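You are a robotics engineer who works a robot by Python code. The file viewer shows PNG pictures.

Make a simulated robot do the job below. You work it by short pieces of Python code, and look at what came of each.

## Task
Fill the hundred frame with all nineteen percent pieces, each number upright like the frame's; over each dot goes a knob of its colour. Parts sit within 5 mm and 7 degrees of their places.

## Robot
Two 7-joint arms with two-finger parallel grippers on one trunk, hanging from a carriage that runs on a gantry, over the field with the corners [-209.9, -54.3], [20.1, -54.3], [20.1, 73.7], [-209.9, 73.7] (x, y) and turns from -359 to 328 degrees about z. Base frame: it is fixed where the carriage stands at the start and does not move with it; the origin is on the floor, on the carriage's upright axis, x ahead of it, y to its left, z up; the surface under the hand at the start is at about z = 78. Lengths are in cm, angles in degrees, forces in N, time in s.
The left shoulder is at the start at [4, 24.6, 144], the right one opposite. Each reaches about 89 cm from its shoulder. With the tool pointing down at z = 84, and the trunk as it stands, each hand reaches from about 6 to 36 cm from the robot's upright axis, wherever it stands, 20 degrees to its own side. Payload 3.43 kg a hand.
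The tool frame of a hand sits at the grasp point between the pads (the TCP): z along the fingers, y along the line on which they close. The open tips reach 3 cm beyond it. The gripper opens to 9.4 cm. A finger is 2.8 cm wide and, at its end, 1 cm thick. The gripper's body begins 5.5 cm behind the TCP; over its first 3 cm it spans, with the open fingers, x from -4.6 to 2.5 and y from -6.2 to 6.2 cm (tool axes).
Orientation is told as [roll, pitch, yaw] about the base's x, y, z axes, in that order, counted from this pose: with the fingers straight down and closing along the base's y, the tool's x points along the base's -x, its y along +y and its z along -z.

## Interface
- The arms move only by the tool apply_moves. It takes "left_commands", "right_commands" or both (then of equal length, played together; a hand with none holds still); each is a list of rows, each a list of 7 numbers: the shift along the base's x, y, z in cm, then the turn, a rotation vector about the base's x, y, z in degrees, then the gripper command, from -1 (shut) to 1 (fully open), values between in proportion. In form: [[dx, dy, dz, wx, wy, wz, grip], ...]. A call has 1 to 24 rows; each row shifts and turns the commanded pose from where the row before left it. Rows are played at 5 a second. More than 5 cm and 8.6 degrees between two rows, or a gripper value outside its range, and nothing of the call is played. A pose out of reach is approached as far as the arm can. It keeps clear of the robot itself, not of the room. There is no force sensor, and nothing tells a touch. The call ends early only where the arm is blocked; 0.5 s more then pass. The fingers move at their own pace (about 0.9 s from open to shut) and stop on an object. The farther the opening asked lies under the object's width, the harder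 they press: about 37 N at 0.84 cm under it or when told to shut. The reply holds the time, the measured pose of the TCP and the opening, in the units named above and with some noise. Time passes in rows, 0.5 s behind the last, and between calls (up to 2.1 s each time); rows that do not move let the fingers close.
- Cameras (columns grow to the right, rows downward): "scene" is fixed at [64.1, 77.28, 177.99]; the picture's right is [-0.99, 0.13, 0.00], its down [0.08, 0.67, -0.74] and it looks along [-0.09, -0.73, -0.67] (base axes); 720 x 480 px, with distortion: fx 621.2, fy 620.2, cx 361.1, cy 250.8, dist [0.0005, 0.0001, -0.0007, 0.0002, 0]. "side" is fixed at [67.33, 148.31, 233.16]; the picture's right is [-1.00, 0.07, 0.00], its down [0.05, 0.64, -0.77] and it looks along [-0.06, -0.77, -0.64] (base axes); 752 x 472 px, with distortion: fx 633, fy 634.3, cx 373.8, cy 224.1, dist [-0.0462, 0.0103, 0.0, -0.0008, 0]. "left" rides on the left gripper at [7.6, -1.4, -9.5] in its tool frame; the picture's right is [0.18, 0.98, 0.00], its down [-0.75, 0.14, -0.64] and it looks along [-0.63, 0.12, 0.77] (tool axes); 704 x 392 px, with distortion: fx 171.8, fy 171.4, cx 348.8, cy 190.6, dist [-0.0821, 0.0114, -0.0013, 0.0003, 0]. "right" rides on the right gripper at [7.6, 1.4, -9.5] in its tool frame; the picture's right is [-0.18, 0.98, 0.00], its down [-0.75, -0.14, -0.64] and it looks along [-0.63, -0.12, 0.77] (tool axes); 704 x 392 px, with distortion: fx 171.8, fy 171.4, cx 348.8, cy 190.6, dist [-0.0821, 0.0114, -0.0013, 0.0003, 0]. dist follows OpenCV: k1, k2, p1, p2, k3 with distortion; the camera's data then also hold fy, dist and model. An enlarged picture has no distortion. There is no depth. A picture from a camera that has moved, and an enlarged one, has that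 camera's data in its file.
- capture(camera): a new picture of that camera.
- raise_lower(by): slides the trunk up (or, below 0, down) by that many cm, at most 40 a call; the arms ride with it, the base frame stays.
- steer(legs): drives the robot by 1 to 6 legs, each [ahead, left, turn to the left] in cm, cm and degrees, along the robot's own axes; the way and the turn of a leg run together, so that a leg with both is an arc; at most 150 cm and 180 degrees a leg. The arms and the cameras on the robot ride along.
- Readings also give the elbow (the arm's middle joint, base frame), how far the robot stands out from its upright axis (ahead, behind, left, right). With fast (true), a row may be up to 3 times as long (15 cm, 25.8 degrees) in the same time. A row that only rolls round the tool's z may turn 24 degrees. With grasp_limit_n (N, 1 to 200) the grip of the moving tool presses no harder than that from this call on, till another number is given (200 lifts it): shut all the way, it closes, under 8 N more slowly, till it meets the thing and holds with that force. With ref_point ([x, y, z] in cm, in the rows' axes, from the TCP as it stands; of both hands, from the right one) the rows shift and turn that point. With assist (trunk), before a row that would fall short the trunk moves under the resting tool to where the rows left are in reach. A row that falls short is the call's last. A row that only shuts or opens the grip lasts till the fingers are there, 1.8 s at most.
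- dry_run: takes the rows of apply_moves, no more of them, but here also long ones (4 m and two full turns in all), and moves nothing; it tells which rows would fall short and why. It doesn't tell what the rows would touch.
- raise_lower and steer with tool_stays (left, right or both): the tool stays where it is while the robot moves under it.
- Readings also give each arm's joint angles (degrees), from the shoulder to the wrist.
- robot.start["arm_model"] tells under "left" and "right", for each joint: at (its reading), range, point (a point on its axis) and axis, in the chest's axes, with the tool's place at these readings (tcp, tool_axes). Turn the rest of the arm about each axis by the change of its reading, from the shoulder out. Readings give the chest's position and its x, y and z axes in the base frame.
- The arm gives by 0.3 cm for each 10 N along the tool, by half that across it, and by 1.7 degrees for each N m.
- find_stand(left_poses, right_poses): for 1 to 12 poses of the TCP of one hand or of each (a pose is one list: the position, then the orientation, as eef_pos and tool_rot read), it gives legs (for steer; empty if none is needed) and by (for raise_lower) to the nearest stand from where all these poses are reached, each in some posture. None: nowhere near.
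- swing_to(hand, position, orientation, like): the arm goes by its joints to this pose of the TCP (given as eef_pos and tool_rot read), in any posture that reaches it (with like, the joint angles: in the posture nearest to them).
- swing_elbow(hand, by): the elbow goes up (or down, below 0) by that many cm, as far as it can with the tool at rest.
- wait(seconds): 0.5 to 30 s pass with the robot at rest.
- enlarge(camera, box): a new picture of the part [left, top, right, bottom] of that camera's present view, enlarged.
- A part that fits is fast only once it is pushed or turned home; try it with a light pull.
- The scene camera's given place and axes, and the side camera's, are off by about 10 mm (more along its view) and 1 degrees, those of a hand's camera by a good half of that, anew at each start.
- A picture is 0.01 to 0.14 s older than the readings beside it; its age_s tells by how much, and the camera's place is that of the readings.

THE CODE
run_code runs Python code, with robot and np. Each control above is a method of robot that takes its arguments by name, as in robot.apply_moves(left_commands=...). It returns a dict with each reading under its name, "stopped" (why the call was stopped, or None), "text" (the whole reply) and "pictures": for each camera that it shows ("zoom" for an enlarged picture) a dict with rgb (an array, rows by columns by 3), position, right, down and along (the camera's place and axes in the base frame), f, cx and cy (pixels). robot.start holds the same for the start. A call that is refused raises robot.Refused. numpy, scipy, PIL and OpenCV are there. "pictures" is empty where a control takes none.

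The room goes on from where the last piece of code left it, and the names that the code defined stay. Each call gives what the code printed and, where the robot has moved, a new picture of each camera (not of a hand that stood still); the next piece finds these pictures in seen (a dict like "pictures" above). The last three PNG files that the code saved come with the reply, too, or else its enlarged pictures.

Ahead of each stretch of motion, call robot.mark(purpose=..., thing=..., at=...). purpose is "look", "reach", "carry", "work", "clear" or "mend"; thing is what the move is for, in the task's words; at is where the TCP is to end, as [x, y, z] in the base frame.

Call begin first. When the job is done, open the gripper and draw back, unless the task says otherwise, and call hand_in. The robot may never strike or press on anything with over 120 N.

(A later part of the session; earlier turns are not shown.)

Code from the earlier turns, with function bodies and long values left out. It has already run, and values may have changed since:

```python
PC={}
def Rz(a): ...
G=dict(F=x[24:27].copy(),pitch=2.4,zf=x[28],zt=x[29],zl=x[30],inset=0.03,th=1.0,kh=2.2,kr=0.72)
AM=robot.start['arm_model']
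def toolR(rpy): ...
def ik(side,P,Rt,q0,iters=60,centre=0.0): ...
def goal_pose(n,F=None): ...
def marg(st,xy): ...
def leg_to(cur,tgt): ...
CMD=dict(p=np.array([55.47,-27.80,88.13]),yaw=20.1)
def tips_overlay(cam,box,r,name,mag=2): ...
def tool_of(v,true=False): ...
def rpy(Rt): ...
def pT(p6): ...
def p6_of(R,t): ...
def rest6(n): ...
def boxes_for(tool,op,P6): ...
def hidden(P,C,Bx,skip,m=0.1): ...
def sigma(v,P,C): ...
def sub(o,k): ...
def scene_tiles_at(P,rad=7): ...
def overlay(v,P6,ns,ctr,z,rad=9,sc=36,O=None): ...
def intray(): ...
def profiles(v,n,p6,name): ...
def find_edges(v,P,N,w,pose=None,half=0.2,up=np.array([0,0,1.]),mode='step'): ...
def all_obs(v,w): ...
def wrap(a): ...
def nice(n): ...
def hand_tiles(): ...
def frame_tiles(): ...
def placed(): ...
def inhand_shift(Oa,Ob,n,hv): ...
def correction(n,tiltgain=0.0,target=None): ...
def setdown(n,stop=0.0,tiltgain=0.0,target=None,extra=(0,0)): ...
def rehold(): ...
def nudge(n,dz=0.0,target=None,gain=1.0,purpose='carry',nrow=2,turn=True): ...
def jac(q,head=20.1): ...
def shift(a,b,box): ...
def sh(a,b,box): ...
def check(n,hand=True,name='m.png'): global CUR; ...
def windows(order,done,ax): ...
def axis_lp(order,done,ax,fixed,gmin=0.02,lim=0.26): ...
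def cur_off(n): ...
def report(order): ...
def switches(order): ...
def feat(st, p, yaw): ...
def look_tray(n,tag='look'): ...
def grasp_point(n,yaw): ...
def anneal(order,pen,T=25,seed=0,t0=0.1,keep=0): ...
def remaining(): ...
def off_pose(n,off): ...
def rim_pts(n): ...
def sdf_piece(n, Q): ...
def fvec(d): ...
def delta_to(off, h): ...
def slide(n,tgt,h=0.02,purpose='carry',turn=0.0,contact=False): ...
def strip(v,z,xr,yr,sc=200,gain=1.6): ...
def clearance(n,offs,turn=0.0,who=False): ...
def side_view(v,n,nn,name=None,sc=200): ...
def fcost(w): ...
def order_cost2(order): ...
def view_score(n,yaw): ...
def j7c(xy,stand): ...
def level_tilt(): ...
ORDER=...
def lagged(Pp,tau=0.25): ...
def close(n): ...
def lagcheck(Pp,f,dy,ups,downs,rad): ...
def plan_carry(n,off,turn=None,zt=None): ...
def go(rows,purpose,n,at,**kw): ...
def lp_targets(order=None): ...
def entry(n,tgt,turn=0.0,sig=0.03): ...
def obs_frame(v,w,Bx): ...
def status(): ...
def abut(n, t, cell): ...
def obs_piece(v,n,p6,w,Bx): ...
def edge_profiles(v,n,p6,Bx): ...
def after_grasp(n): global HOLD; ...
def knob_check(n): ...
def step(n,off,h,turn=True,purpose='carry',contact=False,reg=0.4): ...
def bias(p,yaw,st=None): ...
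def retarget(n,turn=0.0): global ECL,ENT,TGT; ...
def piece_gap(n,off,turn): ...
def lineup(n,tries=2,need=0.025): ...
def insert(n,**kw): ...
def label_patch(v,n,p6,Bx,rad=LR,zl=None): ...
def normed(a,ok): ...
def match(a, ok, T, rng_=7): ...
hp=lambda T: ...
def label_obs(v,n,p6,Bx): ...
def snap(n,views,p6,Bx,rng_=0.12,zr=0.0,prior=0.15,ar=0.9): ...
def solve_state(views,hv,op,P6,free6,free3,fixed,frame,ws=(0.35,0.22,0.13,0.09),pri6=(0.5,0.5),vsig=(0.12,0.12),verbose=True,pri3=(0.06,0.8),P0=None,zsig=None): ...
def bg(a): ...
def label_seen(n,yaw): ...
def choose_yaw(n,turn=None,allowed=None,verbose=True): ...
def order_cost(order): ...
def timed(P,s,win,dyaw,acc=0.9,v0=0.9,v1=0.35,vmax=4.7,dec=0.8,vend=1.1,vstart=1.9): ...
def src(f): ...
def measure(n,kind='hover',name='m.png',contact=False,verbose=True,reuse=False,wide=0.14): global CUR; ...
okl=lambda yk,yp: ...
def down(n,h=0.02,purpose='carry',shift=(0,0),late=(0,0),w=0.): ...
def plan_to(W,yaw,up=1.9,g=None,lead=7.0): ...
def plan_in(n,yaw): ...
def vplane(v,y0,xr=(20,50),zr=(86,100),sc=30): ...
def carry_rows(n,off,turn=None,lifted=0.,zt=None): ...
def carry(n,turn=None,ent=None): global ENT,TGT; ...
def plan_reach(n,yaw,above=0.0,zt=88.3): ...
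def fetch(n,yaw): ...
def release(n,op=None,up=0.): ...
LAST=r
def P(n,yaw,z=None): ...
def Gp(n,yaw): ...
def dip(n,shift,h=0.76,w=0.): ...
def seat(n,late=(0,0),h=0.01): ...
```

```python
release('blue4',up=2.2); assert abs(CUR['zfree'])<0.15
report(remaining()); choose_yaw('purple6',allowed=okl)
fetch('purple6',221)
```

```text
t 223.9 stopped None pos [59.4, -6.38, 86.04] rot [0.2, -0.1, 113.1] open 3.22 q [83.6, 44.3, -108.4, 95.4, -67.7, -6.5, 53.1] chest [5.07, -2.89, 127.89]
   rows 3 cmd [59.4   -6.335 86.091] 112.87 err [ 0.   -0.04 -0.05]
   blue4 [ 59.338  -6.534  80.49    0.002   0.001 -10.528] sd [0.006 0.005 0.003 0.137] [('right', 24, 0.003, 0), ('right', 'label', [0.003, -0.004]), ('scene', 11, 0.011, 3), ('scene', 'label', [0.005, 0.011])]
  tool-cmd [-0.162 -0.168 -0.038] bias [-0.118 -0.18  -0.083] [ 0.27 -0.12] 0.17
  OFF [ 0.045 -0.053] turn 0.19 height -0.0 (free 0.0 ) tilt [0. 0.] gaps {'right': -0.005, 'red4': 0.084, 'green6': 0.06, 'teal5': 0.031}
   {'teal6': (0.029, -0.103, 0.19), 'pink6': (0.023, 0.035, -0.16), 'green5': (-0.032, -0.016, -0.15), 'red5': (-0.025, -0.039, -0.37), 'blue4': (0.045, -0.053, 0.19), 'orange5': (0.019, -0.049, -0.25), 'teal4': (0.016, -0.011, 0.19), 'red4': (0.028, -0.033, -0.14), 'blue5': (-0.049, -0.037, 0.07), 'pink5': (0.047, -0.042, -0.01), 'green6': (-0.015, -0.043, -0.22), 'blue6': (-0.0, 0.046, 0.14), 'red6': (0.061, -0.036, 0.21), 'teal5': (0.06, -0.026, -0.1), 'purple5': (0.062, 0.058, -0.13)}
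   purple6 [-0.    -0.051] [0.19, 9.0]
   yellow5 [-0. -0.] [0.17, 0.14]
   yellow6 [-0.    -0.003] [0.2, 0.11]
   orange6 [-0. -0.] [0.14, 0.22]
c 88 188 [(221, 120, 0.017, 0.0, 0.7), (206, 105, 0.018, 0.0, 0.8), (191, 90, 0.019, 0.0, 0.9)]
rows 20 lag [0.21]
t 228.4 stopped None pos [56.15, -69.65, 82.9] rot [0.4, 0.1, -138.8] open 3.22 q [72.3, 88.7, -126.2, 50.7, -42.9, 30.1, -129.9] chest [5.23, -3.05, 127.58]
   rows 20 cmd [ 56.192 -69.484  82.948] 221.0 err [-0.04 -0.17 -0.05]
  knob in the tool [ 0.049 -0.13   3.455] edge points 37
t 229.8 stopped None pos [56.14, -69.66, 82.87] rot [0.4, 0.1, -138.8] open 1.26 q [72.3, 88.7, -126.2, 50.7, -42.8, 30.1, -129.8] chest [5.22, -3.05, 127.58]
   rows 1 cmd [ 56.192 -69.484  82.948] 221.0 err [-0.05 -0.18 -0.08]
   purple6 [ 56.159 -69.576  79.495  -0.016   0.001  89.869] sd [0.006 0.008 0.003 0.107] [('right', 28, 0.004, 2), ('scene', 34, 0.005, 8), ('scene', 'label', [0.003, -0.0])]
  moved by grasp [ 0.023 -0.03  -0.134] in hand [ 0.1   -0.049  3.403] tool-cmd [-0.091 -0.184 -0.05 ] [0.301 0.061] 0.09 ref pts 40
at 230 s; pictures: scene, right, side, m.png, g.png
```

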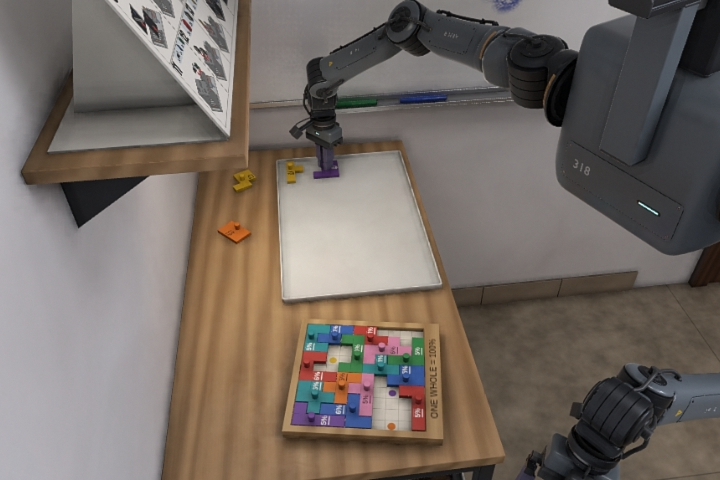

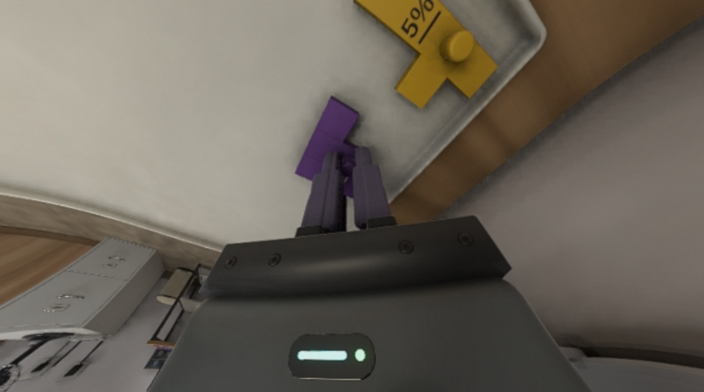

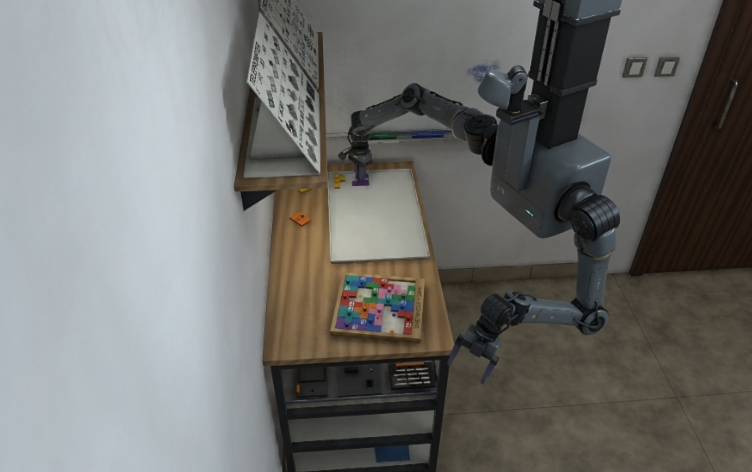

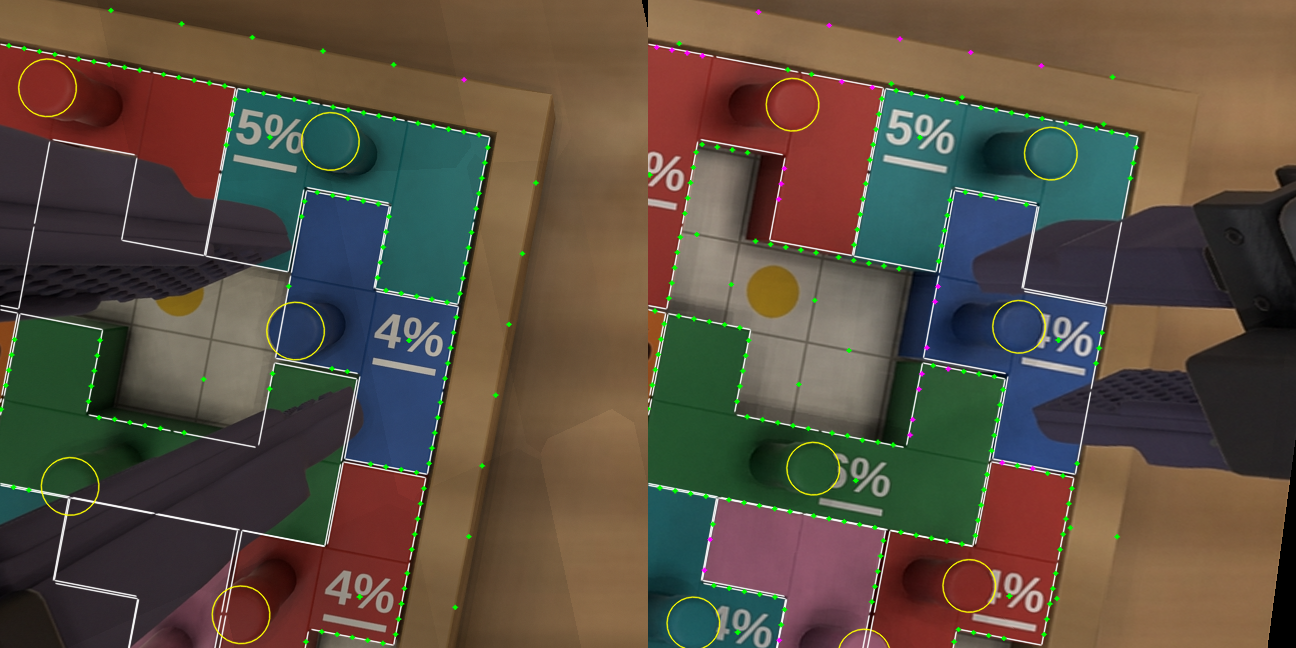

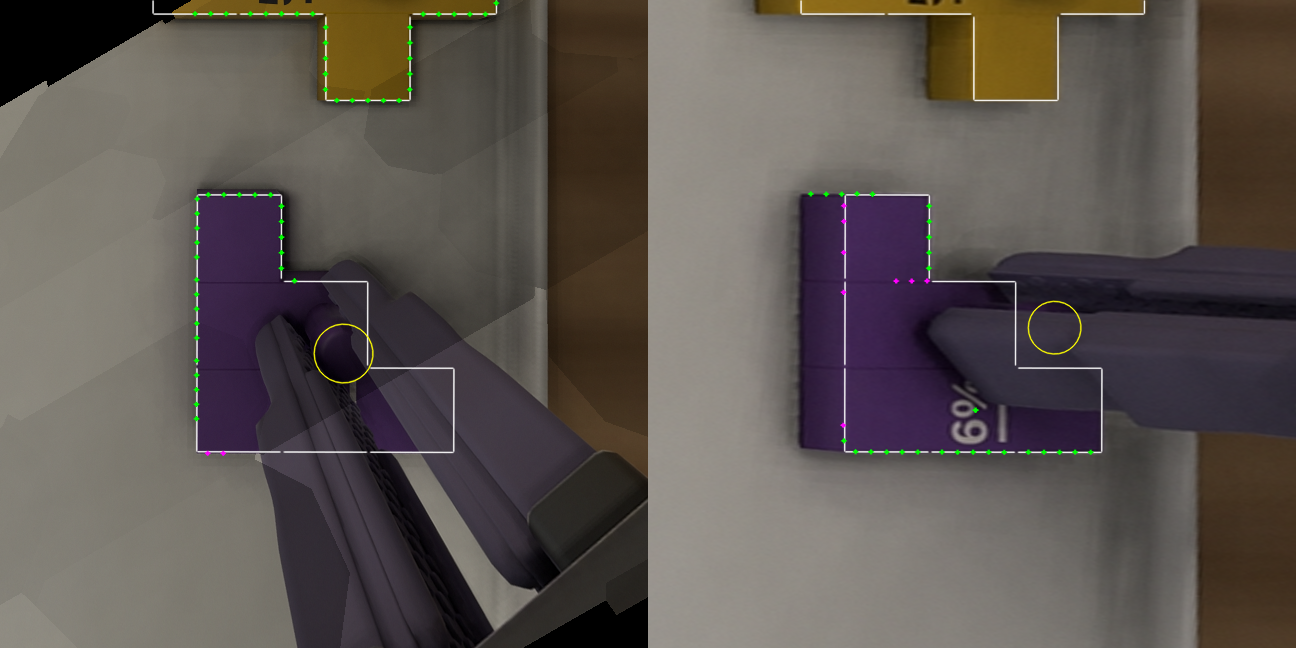

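```python
carry('purple6',ent=(0.015,0.14))
```

```text
rows 25 lag [0.   0.09 0.26]
rows 21 lag [0.32]
t 230.8 stopped None pos [56.2, -69.63, 86.97] rot [0.4, 0.2, -138.8] open 1.26 q [77.8, 93.6, -117.6, 52.6, -56.5, 23.3, -139.5] chest [5.23, -3.05, 127.58]
   rows 3 cmd [ 56.192 -69.484  86.948] 221.0 err [ 0.01 -0.15  0.02]
t 235.4 stopped None pos [49.73, 7.82, 85.57] rot [0.3, 0.1, 120.4] open 1.26 q [84.2, 21.4, -110.7, 94.3, -67.8, -6.8, 67.7] chest [5.18, -2.86, 127.83]
   rows 21 cmd [49.834  7.953 85.666] 120.41 err [-0.1  -0.13 -0.1 ]
   purple6 [ 49.753   7.59   82.163  -0.026  -0.007 -10.878] sd [0.005 0.009 0.009 0.114] [('right', 28, 0.004, 0), ('scene', 31, 0.021, 5), ('scene', 'label', [-0.005, -0.0])]
  no number seen of ['red4']
  slip in hand [ 0.013 -0.007  0.014  0.091 -0.095 -0.03 ]
  tool-cmd [-0.167 -0.274 -0.116] bias [-0.127 -0.195 -0.072] [0.43 0.13] -0.03
  OFF [0.002 0.042] turn -0.15 height 1.672 (free 1.7 ) tilt [-0.03 -0.01] gaps {'red5': 0.085, 'teal4': 0.097, 'blue5': 0.095, 'pink5': 0.1}
target [-0.    -0.039] entry [0.01 0.01] p 0.99 clear 0.074
at 235 s; pictures: scene, right, side, m.png
```

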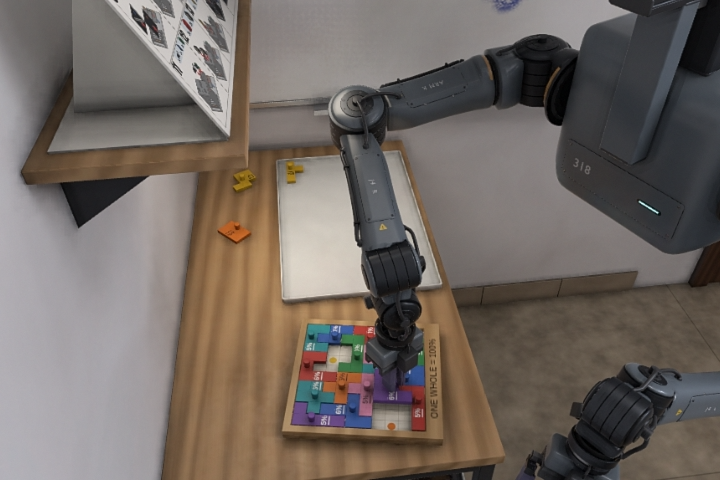

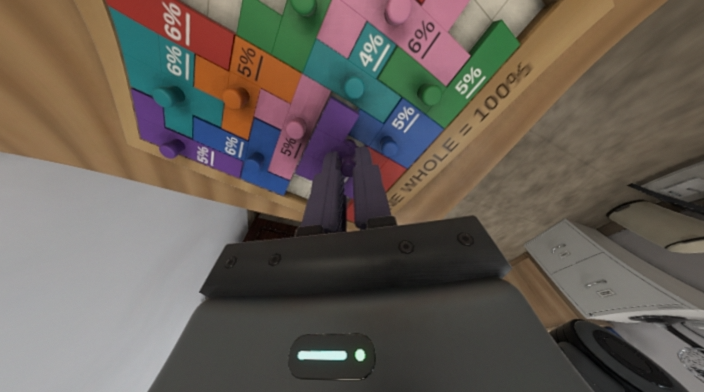

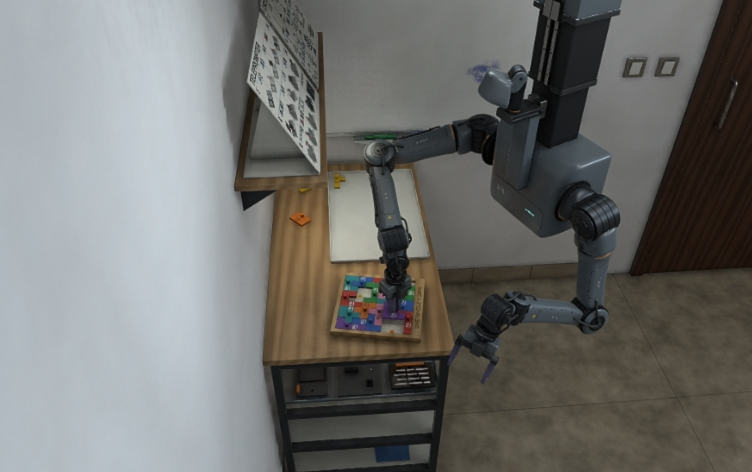

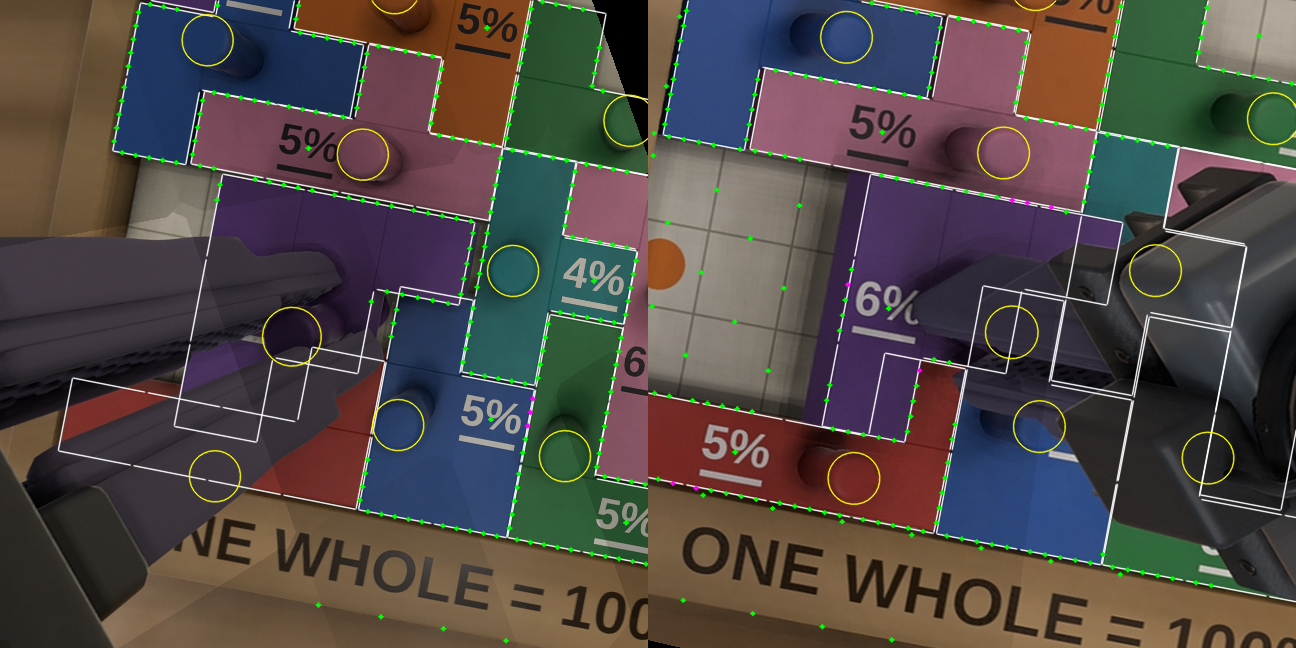

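```python
down('purple6',h=0.0,shift=(-0.005,0.0),late=(-0.135,-0.125)); status()
```

```text
t 236.7 stopped None pos [49.73, 7.56, 83.93] rot [0.4, 0.2, 120.4] open 1.26 q [82.4, 20.9, -111.4, 92.9, -66.4, -8.0, 66.7] chest [5.2, -2.85, 127.83]
   rows 5 cmd [49.673  7.856 83.994] 120.41 err [ 0.06 -0.3  -0.06]
   purple6 [ 49.615   7.48   80.517   0.093  -0.057 -10.699] sd [0.006 0.009 0.01  0.124] [('right', 7, 0.003, 0), ('scene', 28, 0.029, 14), ('scene', 'label', [0.009, 0.006])]
  shifted red5 [-0.03  -0.004] 0.33 [('scene', [-0.042, 0.005])]
  no number seen of ['red4']
  slip in hand [-0.017 -0.011  0.005  0.134  0.01   0.173]
  tool-cmd [-0.131 -0.274 -0.095] bias [-0.155 -0.235 -0.099] [0.39 0.18] -0.02
  OFF [-0.114 -0.092] turn 0.02 height 0.026 (free 0.04 ) tilt [ 0.09 -0.06] gaps {'red5': -0.004, 'teal4': -0.019, 'blue5': -0.004, 'pink5': 0.223}
   {'teal6': (0.03, -0.102, 0.14), 'pink6': (0.023, 0.043, -0.04), 'green5': (-0.033, -0.014, -0.07), 'red5': (-0.053, -0.043, -0.05), 'blue4': (0.043, -0.048, 0.26), 'orange5': (0.018, -0.047, -0.28), 'teal4': (0.019, -0.016, 0.19), 'red4': (0.029, -0.034, -0.14), 'blue5': (-0.05, -0.04, 0.06), 'pink5': (0.051, -0.047, -0.01), 'green6': (-0.018, -0.044, -0.16), 'blue6': (-0.0, 0.046, 0.06), 'red6': (0.055, -0.035, 0.17), 'teal5': (0.06, -0.028, -0.08), 'purple5': (0.066, 0.056, -0.08)}
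at 237 s; pictures: scene, right, side, m.png
```

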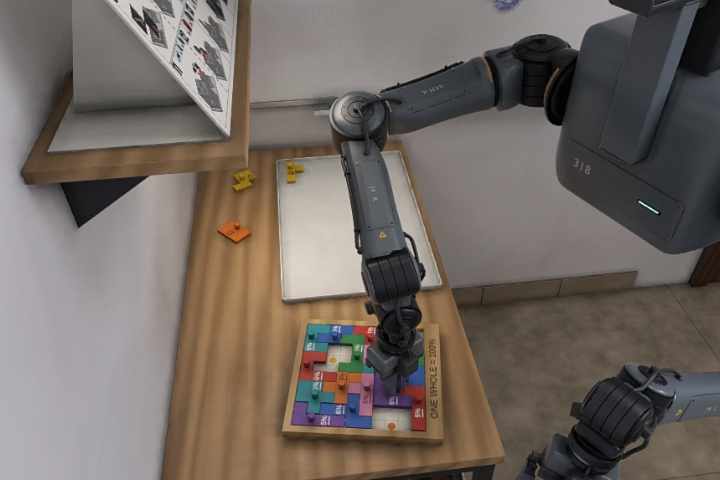

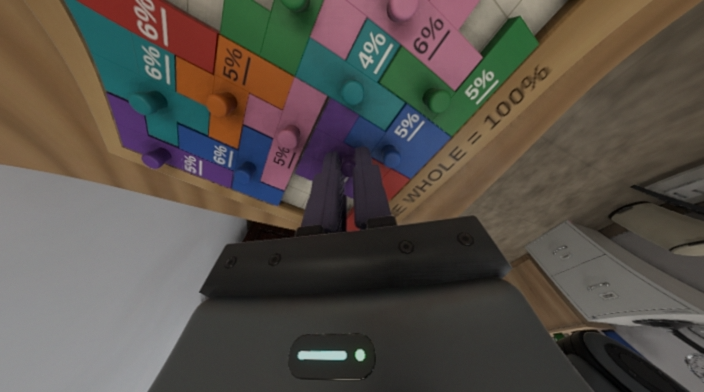

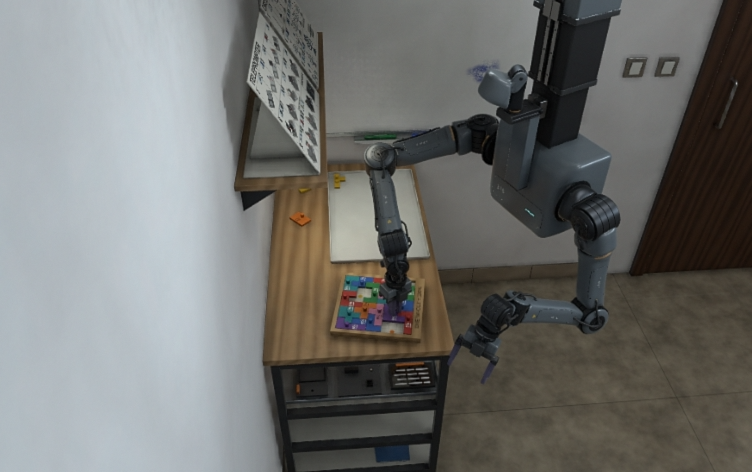

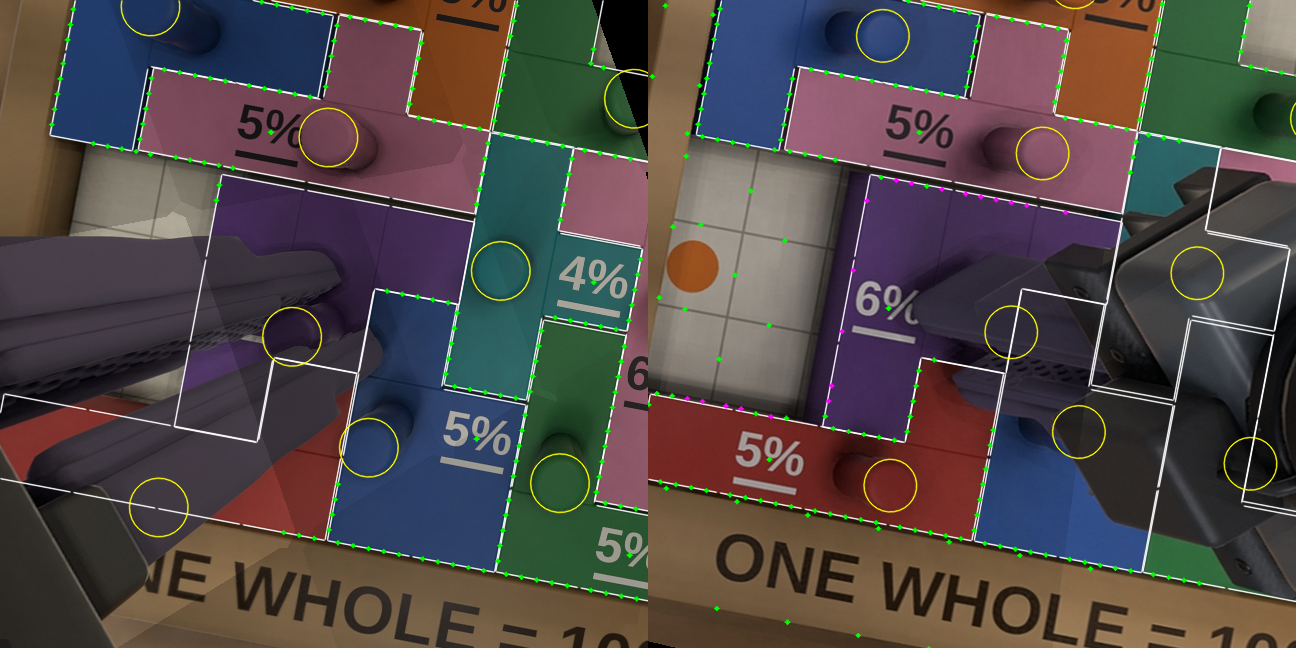

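```python
release('purple6',op=2.2,up=4.4); assert abs(CUR['zfree'])<0.15
report(remaining())
rem=remaining(); pts=np.array([PC[n]['pose'][:2] for n in rem]+[goal_pose(n)[:2] for n in rem]); print(rem)
res=[]
for x in np.arange(0,5.1,1):
    for y in np.arange(-34,0,1):
        for h in range(20,70,2):
            m=marg(np.array([x,y,h]),pts); res.append((round(float(m.min()),1),float(x),int(y),h,m.round(0).tolist()))
res.sort(reverse=True)
for x in (2,3,4,5):
    for r in [r for r in res if r[1]==x][:3]: print(r)
print([r for r in res if r[0]>12 and r[2]>=-22 and r[1]<=4][:6])
print(LAST['robot x, y, heading'],LAST['stands out'])
```

```text
t 238.4 stopped None pos [49.8, 7.72, 88.41] rot [0.4, 0.1, 120.4] open 2.15 q [86.3, 22.6, -108.4, 97.4, -70.9, -5.7, 69.5] chest [5.19, -2.85, 127.83]
   rows 4 cmd [49.673  7.856 88.394] 120.41 err [ 0.13 -0.14  0.02]
   purple6 [ 49.625   7.495  80.489  -0.004   0.001 -10.74 ] sd [0.004 0.005 0.003 0.09 ] [('right', 15, 0.004, 0), ('right', 'label', [0.007, -0.006]), ('scene', 44, 0.018, 8), ('scene', 'label', [0.001, 0.01])]
  no number seen of ['red4']
  tool-cmd [-0.085 -0.215 -0.044] bias [-0.155 -0.235 -0.099] [0.35 0.11] -0.02
  OFF [-0.106 -0.076] turn -0.01 height -0.001 (free 0.0 ) tilt [-0.  0.] gaps {'red5': 0.007, 'teal4': -0.004, 'blue5': 0.005, 'pink5': 0.215}
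   {'teal6': (0.03, -0.101, 0.16), 'pink6': (0.025, 0.044, -0.02), 'green5': (-0.034, -0.015, -0.04), 'red5': (-0.054, -0.045, -0.04), 'blue4': (0.044, -0.046, 0.29), 'orange5': (0.018, -0.046, -0.28), 'teal4': (0.02, -0.016, 0.17), 'purple6': (-0.106, -0.076, -0.01), 'red4': (0.031, -0.033, -0.13), 'blue5': (-0.054, -0.039, 0.08), 'pink5': (0.05, -0.048, -0.0), 'green6': (-0.017, -0.044, -0.14), 'blue6': (0.0, 0.047, 0.02), 'red6': (0.055, -0.034, 0.15), 'teal5': (0.062, -0.027, -0.07), 'purple5': (0.066, 0.059, -0.08)}
   yellow5 [-0. -0.] [0.18, 0.14]
   yellow6 [-0.    -0.004] [0.19, 0.11]
   orange6 [-0. -0.] [0.17, 0.25]
['yellow5', 'yellow6', 'orange6']
(21.3, 2.0, -27, 56, [22.0, 21.0, 30.0, 21.0, 23.0, 21.0])
(20.6, 2.0, -28, 56, [24.0, 24.0, 29.0, 22.0, 23.0, 21.0])
(20.6, 2.0, -29, 58, [21.0, 24.0, 33.0, 22.0, 22.0, 21.0])
(21.6, 3.0, -26, 54, [25.0, 24.0, 29.0, 22.0, 24.0, 22.0])
(21.5, 3.0, -27, 56, [21.0, 26.0, 34.0, 22.0, 23.0, 22.0])
(21.2, 3.0, -25, 54, [23.0, 21.0, 31.0, 22.0, 23.0, 22.0])
(21.8, 4.0, -24, 52, [25.0, 23.0, 29.0, 22.0, 24.0, 22.0])
(21.8, 4.0, -25, 54, [23.0, 26.0, 33.0, 22.0, 23.0, 22.0])
(21.6, 4.0, -26, 54, [24.0, 29.0, 32.0, 22.0, 24.0, 22.0])
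(22.0, 5.0, -23, 48, [33.0, 22.0, 24.0, 22.0, 23.0, 22.0])
(21.8, 5.0, -22, 50, [26.0, 22.0, 29.0, 22.0, 23.0, 22.0])
(21.8, 5.0, -23, 52, [23.0, 25.0, 33.0, 22.0, 23.0, 22.0])
[(16.0, 4.0, -22, 50, [26.0, 16.0, 26.0, 22.0, 23.0, 22.0]), (15.6, 4.0, -22, 52, [21.0, 16.0, 32.0, 21.0, 23.0, 23.0]), (13.5, 4.0, -22, 48, [33.0, 13.0, 24.0, 22.0, 23.0, 22.0]), (12.1, 4.0, -21, 50, [24.0, 12.0, 27.0, 22.0, 23.0, 22.0])]
[5.36, -3.27, 25.8] [51.0, 9.4, 36.1, 42.2]
at 238 s; pictures: scene, right, side, m.png
```

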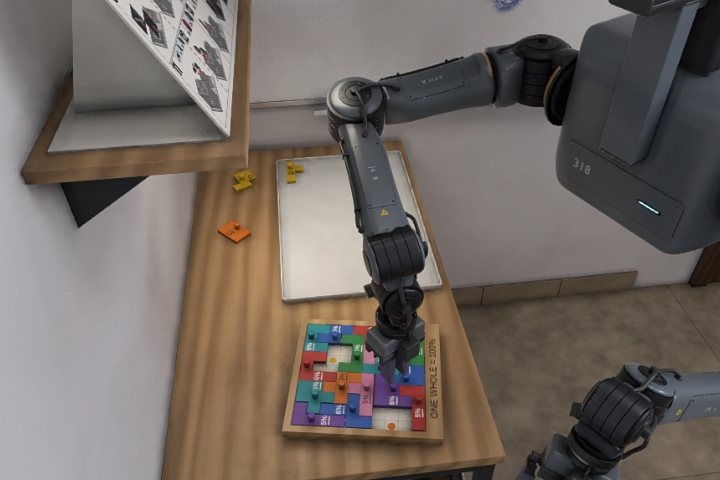

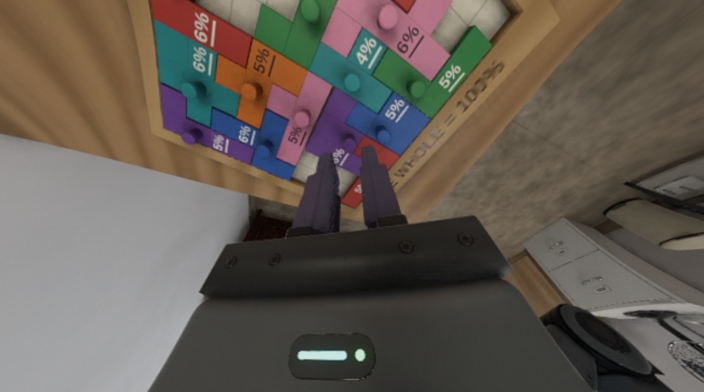

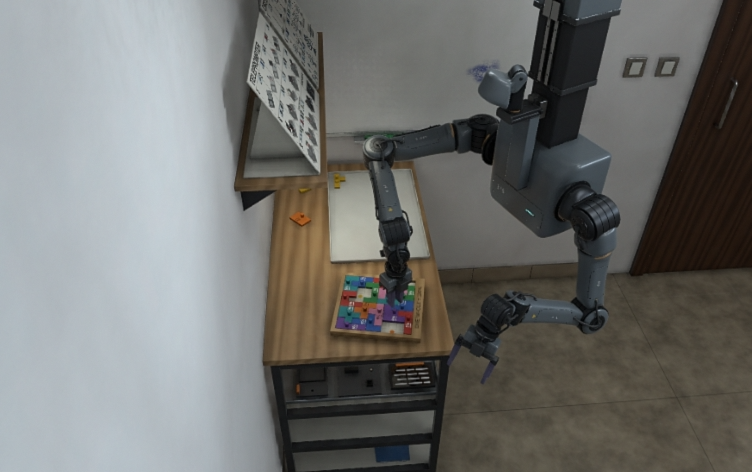

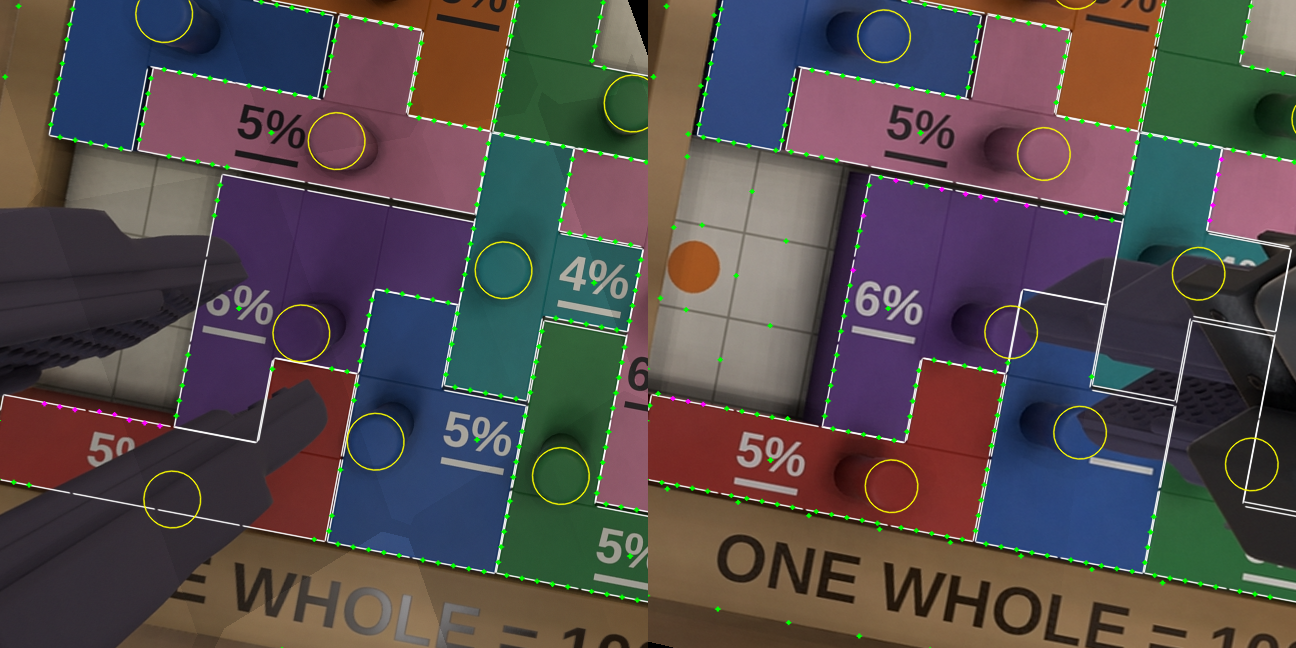

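```python
cur=np.array(LAST['robot x, y, heading'],float); tgt=np.array([3.6,-26.0,52.5]); leg=leg_to(cur,tgt); print(cur,leg)
exp=np.r_[tgt[:2]+Rz(tgt[2]-cur[2])[:2,:2]@(CMD['p'][:2]-cur[:2]),CMD['p'][2]]; print(exp)
robot.mark(purpose='reach',thing=nice('yellow5'),at=[round(float(a),1) for a in exp])
r=robot.steer(legs=[leg]); LAST=r; print(r['text'])
```

```text
[ 5.36 -3.27 25.8 ] [-15.858625823286328, -16.666229208094755, 26.7]
[38.189  3.85  88.394]
clock: 240.1
left_eef_pos: [31.74, 38.08, 91.28]
left_tool_rot: [-11.0, -19.2, 60.9]
left_opening: 9.38
left_joint angles: [-8.5, 10.1, -8.4, 128.4, 20.9, -97.6, 24.6]
left_elbow: [-6.11, 25.39, 94.08]
right_eef_pos: [49.81, 7.75, 88.41]
right_tool_rot: [0.4, 0.2, 120.4]
right_opening: 2.15
right_joint angles: [86.3, 22.5, -108.4, 97.2, -70.9, -5.6, 69.4]
right_elbow: [53.04, -18.57, 124.62]
trunk travel left (down, up): [-43.1, 35.0]
robot x, y, heading: [5.36, -3.27, 25.8]
stands out: [51.0, 9.4, 36.2, 42.2]
chest position: [5.19, -2.85, 127.83]
chest axes: [[0.9021, 0.4316, 0.0], [-0.4316, 0.9021, 0.0], [0.0, 0.0, 1.0]]
stopped in leg 1: the robot was blocked (the scanner: something stands in the base's way); the commanded pose is now the measured one
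at 240 s; pictures: scene, side
```

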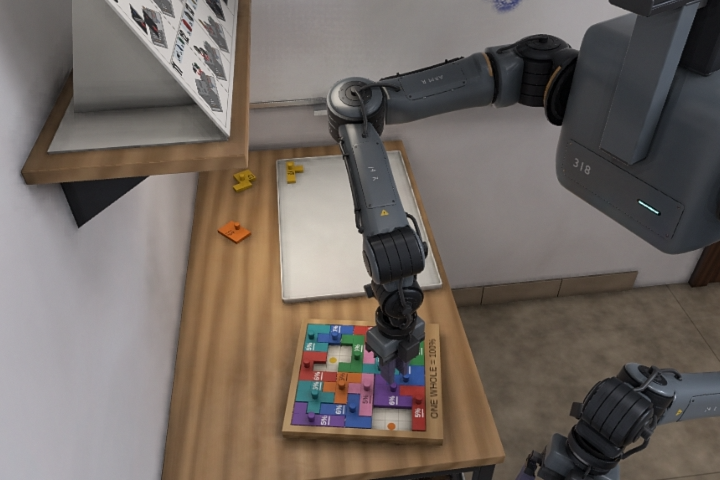

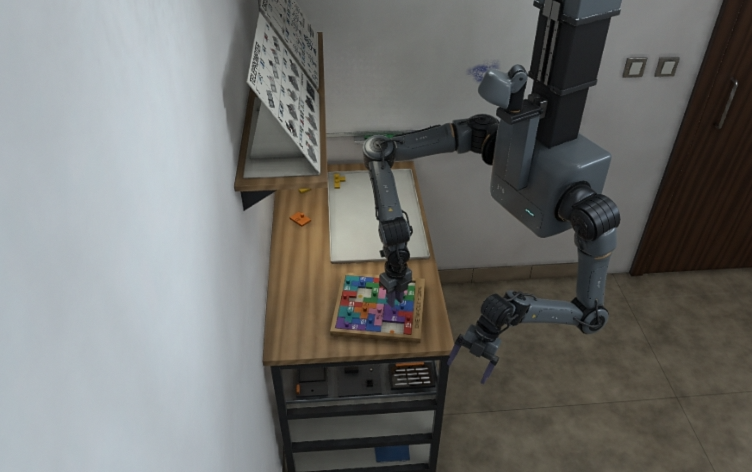

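```python
res=[]
for x in np.arange(6,20.1,1):
    for y in np.arange(-3,8,1):
        for h in range(10,80,2):
            m=marg(np.array([x,y,h]),pts); res.append((round(float(m.min()),1),float(x),int(y),h,m.round(0).tolist()))
res.sort(reverse=True)
for r in res[:8]: print(r)
def mg(stand,zc,xy,z,yaw,q0=np.array([78,60,-115,50,-60,10,0.])):
    ch=np.array([stand[0],stand[1],zc]); l=Rz(-stand[2])@(np.r_[xy,z]-ch)
    q,e,pt=ik('right',l,toolR([0,0,yaw-stand[2]]),q0,80,0.3); rg=np.array(AM['right']['range']); m=np.minimum(q-rg[:,0],rg[:,1]-q)
    return round(float(m[:6].min()),0),round(float(e),1),q.round(0).tolist(),(Rz(stand[2])@pt[3]+ch).round(0).tolist()
print(AM['right']['range'])
for st in [(20,-3,30),(20,-3,40),(17,-3,40),(14,-3,45)]:
    for zc in (128,123,118):
        print(st,zc,[mg(st,zc,p,z,110)[:2] for p,z in zip(list(pts)+list(pts[:3]),[83]*6+[90]*3)])
```

```text
(7.5, 20.0, -3, 24, [45.0, 10.0, 22.0, 8.0, 22.0, 21.0])
(6.6, 19.0, -3, 24, [45.0, 7.0, 22.0, 8.0, 22.0, 21.0])
(6.4, 20.0, -3, 26, [45.0, 9.0, 21.0, 6.0, 22.0, 22.0])
(6.4, 20.0, -3, 22, [44.0, 6.0, 22.0, 9.0, 23.0, 20.0])
(5.8, 20.0, -2, 24, [44.0, 6.0, 22.0, 6.0, 22.0, 22.0])
(5.7, 19.0, -3, 28, [42.0, 8.0, 23.0, 6.0, 22.0, 24.0])
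(5.3, 20.0, -3, 28, [42.0, 12.0, 25.0, 5.0, 21.0, 24.0])
(5.2, 20.0, -2, 26, [43.0, 5.0, 22.0, 5.0, 21.0, 23.0])
[[-66.0, 170.0], [-23.0, 147.0], [-147.0, 147.0], [2.0, 144.0], [-84.0, 84.0], [-115.0, 115.0], [-172.0, 172.0]]
(20, -3, 30) 128 [(46.0, 0.0), (21.0, 0.0), (28.0, 0.0), (9.0, 0.0), (20.0, 0.0), (20.0, 0.0), (38.0, 0.0), (21.0, 0.0), (17.0, 0.0)]
(20, -3, 30) 123 [(41.0, 0.0), (23.0, 0.0), (20.0, 0.0), (2.0, 0.0), (18.0, 0.0), (21.0, 0.0), (33.0, 0.0), (10.0, 0.0), (12.0, 0.0)]
(20, -3, 30) 118 [(35.0, 0.0), (14.0, 0.0), (13.0, 0.0), (0.0, 5.6), (17.0, 0.0), (22.0, 0.0), (28.0, 0.0), (1.0, 0.0), (30.0, 0.0)]
(20, -3, 40) 128 [(14.0, 0.0), (35.0, 0.0), (44.0, 0.0), (5.0, 0.0), (19.0, 0.0), (20.0, 0.0), (24.0, 0.0), (42.0, 0.0), (33.0, 0.0)]
(20, -3, 40) 123 [(20.0, 0.0), (44.0, 0.0), (35.0, 0.0), (0.0, 3.4), (15.0, 0.0), (20.0, 0.0), (24.0, 0.0), (38.0, 0.0), (33.0, 0.0)]
(20, -3, 40) 118 [(25.0, 0.0), (43.0, 0.0), (32.0, 0.0), (0.0, 11.8), (10.0, 0.0), (21.0, 0.0), (20.0, 0.0), (37.0, 0.0), (27.0, 0.0)]
(17, -3, 40) 128 [(0.0, 0.4), (12.0, 0.0), (40.0, 0.0), (7.0, 0.0), (19.0, 0.0), (20.0, 0.0), (23.0, 0.0), (30.0, 0.0), (29.0, 0.0)]
(17, -3, 40) 123 [(17.0, 0.0), (29.0, 0.0), (32.0, 0.0), (0.0, 1.7), (16.0, 0.0), (20.0, 0.0), (29.0, 0.0), (15.0, 0.0), (30.0, 0.0)]
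(17, -3, 40) 118 [(30.0, 0.0), (21.0, 0.0), (29.0, 0.0), (0.0, 9.5), (14.0, 0.0), (21.0, 0.0), (25.0, 0.0), (39.0, 0.0), (30.0, 0.0)]
(14, -3, 45) 128 [(0.0, 13.5), (16.0, 3.5), (46.0, 0.0), (6.0, 0.0), (20.0, 0.0), (20.0, 0.0), (13.0, 0.0), (0.0, 24.1), (33.0, 0.0)]
(14, -3, 45) 123 [(6.0, 0.0), (0.0, 15.5), (36.0, 0.0), (0.0, 2.1), (16.0, 0.0), (20.0, 0.0), (26.0, 0.0), (24.0, 0.0), (32.0, 0.0)]
(14, -3, 45) 118 [(22.0, 0.0), (0.0, 0.6), (32.0, 0.0), (0.0, 9.8), (12.0, 0.0), (19.0, 0.0), (26.0, 0.0), (29.0, 0.0), (30.0, 0.0)]
at 240 s; pictures: none, as the robot has not moved
```

```python
for st in [(11,-3,26),(12.5,-3,26),(14,-3,26)]: print(st,marg(np.array(st),pts).round(0))
cur=np.array(LAST['robot x, y, heading'],float); tgt=np.array([13.0,-3.0,25.8]); leg=leg_to(cur,tgt); print(cur,leg)
exp=np.r_[tgt[:2]+Rz(tgt[2]-cur[2])[:2,:2]@(CMD['p'][:2]-cur[:2]),CMD['p'][2]]; print(exp)
robot.mark(purpose='reach',thing=nice('yellow5'),at=[round(float(a),1) for a in exp])
r=robot.steer(legs=[leg]); LAST=r; print(r['text'])
```

```text
(11, -3, 26) [17.  0. 21. 15. 22. 22.]
(12.5, -3, 26) [24.  0. 22. 13. 22. 22.]
(14, -3, 26) [30.  0. 23. 11. 22. 23.]
[ 5.36 -3.27 25.8 ] [6.995947810343287, -3.0820795309259896, 0.0]
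[57.313  8.126 88.394]
clock: 241.4
left_eef_pos: [39.24, 38.32, 91.21]
left_tool_rot: [-11.0, -19.2, 60.9]
left_opening: 9.38
left_joint angles: [-8.5, 10.1, -8.4, 128.4, 20.9, -97.6, 24.6]
left_elbow: [1.8, 25.4, 94.35]
right_eef_pos: [57.29, 7.93, 88.45]
right_tool_rot: [0.4, 0.2, 120.4]
right_opening: 2.15
right_joint angles: [86.3, 22.5, -108.4, 97.2, -71.0, -5.6, 69.4]
right_elbow: [60.51, -18.57, 124.81]
trunk travel left (down, up): [-43.1, 35.0]
robot x, y, heading: [12.87, -2.92, 25.7]
stands out: [51.1, 9.4, 36.1, 42.2]
chest position: [12.64, -2.71, 127.85]
chest axes: [[0.9021, 0.4316, 0.0007], [-0.4316, 0.9021, -0.0003], [-0.0008, 0.0, 1.0]]
at 241 s; pictures: scene, right, left, side
```

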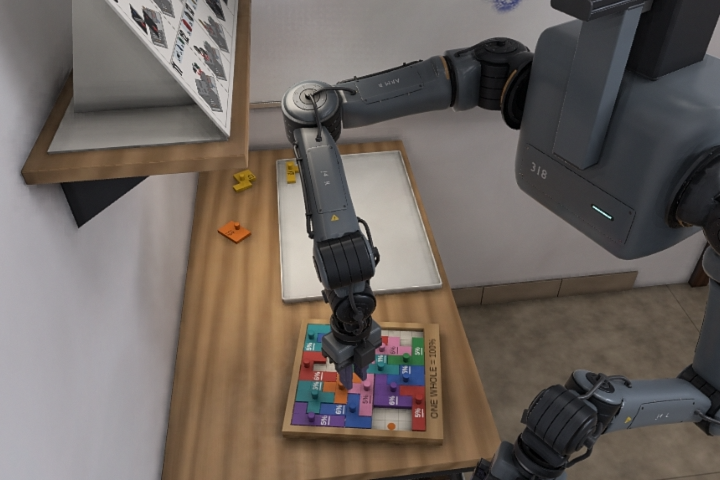

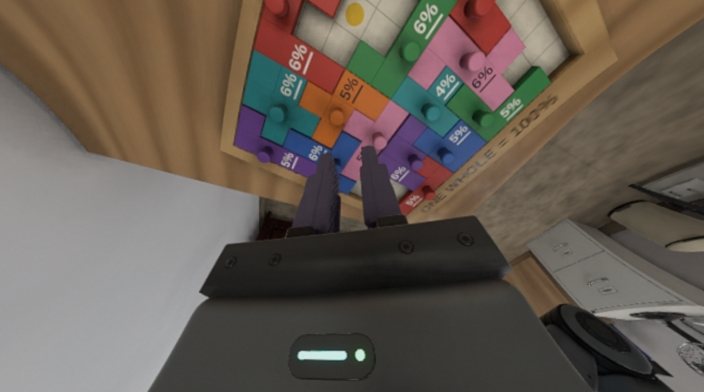

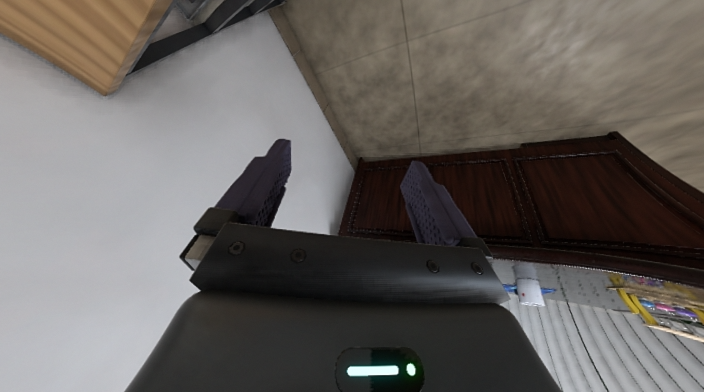

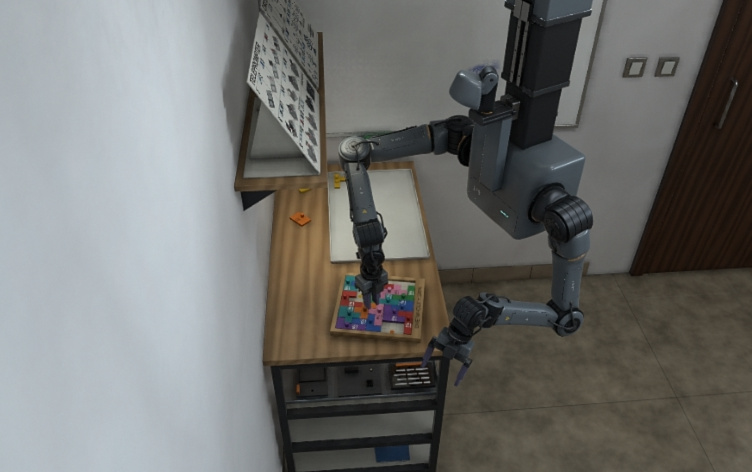

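```python
STP=(12.64,-2.71,25.6); STAND=2
CMD['p']=np.array(LAST['right_eef_pos'],float); CMD['yaw']=LAST['right_tool_rot'][2]
measure('purple6'); status()
ORDER[:]=[n for n in ORDER if PC[n].get('placed')]+['yellow5','orange6','yellow6']; report(remaining())
choose_yaw('yellow5'); choose_yaw('orange6'); choose_yaw('yellow6')
for n,yw in (('yellow5',205),('orange6',230),('yellow6',120)):
    p=np.array(P(n,yw)[:3]); d=p-CMD['p']; g=np.array(Gp(n,0)[:3])-p; dy=wrap(G['F'][2]-PC[n]['pose'][2])
    print(n,robot.dry_run(right_commands=[[d[0],d[1],0,0,0,yw-CMD['yaw'],0],[0,0,d[2],0,0,0,0],[0,0,7,0,0,0,0],[g[0],g[1],0,0,0,dy,0],[0,0,g[2]-7,0,0,0,0]])['text'][:400])
```

```text
purple6 [ 49.621   7.499  80.491  -0.      0.002 -10.788] sd [0.005 0.006 0.003 0.106] [('right', 12, 0.009, 0), ('scene', 50, 0.019, 12), ('scene', 'label', [0.004, 0.008])]
  no number seen of ['blue4', 'red4']
  tool-cmd [-0.078 -0.04  -0.059] bias [-0.024 -0.061 -0.006] [0.35 0.14] -0.01
  OFF [-0.11  -0.074] turn -0.03 height -0.0 (free 0.08 ) tilt [-0.  0.] gaps {'red5': 0.004, 'teal4': -0.001, 'blue5': -0.004, 'pink5': 0.218}
   {'teal6': (0.03, -0.096, 0.19), 'pink6': (0.031, 0.044, -0.02), 'green5': (-0.027, -0.017, -0.02), 'red5': (-0.053, -0.049, -0.03), 'blue4': (0.052, -0.04, 0.32), 'orange5': (0.019, -0.042, -0.25), 'teal4': (0.03, -0.018, 0.13), 'purple6': (-0.11, -0.074, -0.03), 'red4': (0.039, -0.031, -0.11), 'blue5': (-0.049, -0.039, 0.09), 'pink5': (0.052, -0.044, 0.04), 'green6': (-0.016, -0.032, -0.08), 'blue6': (-0.001, 0.05, 0.09), 'red6': (0.06, -0.027, 0.18), 'teal5': (0.069, -0.015, -0.07), 'purple5': (0.07, 0.067, -0.03)}
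   yellow5 [-0. -0.] [0.18, 0.14]
   orange6 [-0. -0.] [0.17, 0.24]
   yellow6 [-0. -0.] [0.2, 0.11]
c 82 202 [(221, 120, 0.018, 0.6, 0.5), (206, 105, 0.02, 0.4, 0.5), (161, 60, 0.014, 0.0, 0.4), (191, 90, 0.018, 0.2, 0.5), (176, 75, 0.016, 0.0, 0.4)]
c 101 198 [(204, 60, 0.014, 0.8, 0.0), (219, 75, 0.015, 0.9, 0.0), (234, 90, 0.015, 0.9, 0.0)]
c 138 179 [(83, 45, 0.019, 0.5, 0.5), (98, 60, 0.019, 0.4, 0.5), (188, 150, 0.011, 0.0, 0.8), (173, 135, 0.012, 0.0, 0.7), (158, 120, 0.013, 0.0, 0.6), (113, 75, 0.018, 0.2, 0.5), (203, 165, 0.013, 0.0, 0.8), (128, 90, 0.018, 0.1, 0.4)]
yellow5 every row is in reach
orange6 every row is in reach
yellow6 right hand would fall short: row 1, 2, 3, 4 (row 1: joint 3, 4 at its end (1 is at the shoulder); short by 2.5 cm and 0.0 degrees; another posture of the arm reaches the last pose; with assist the robot looks for a place from which the rows are in reach)
at 241 s; pictures: scene, side, m.png
```

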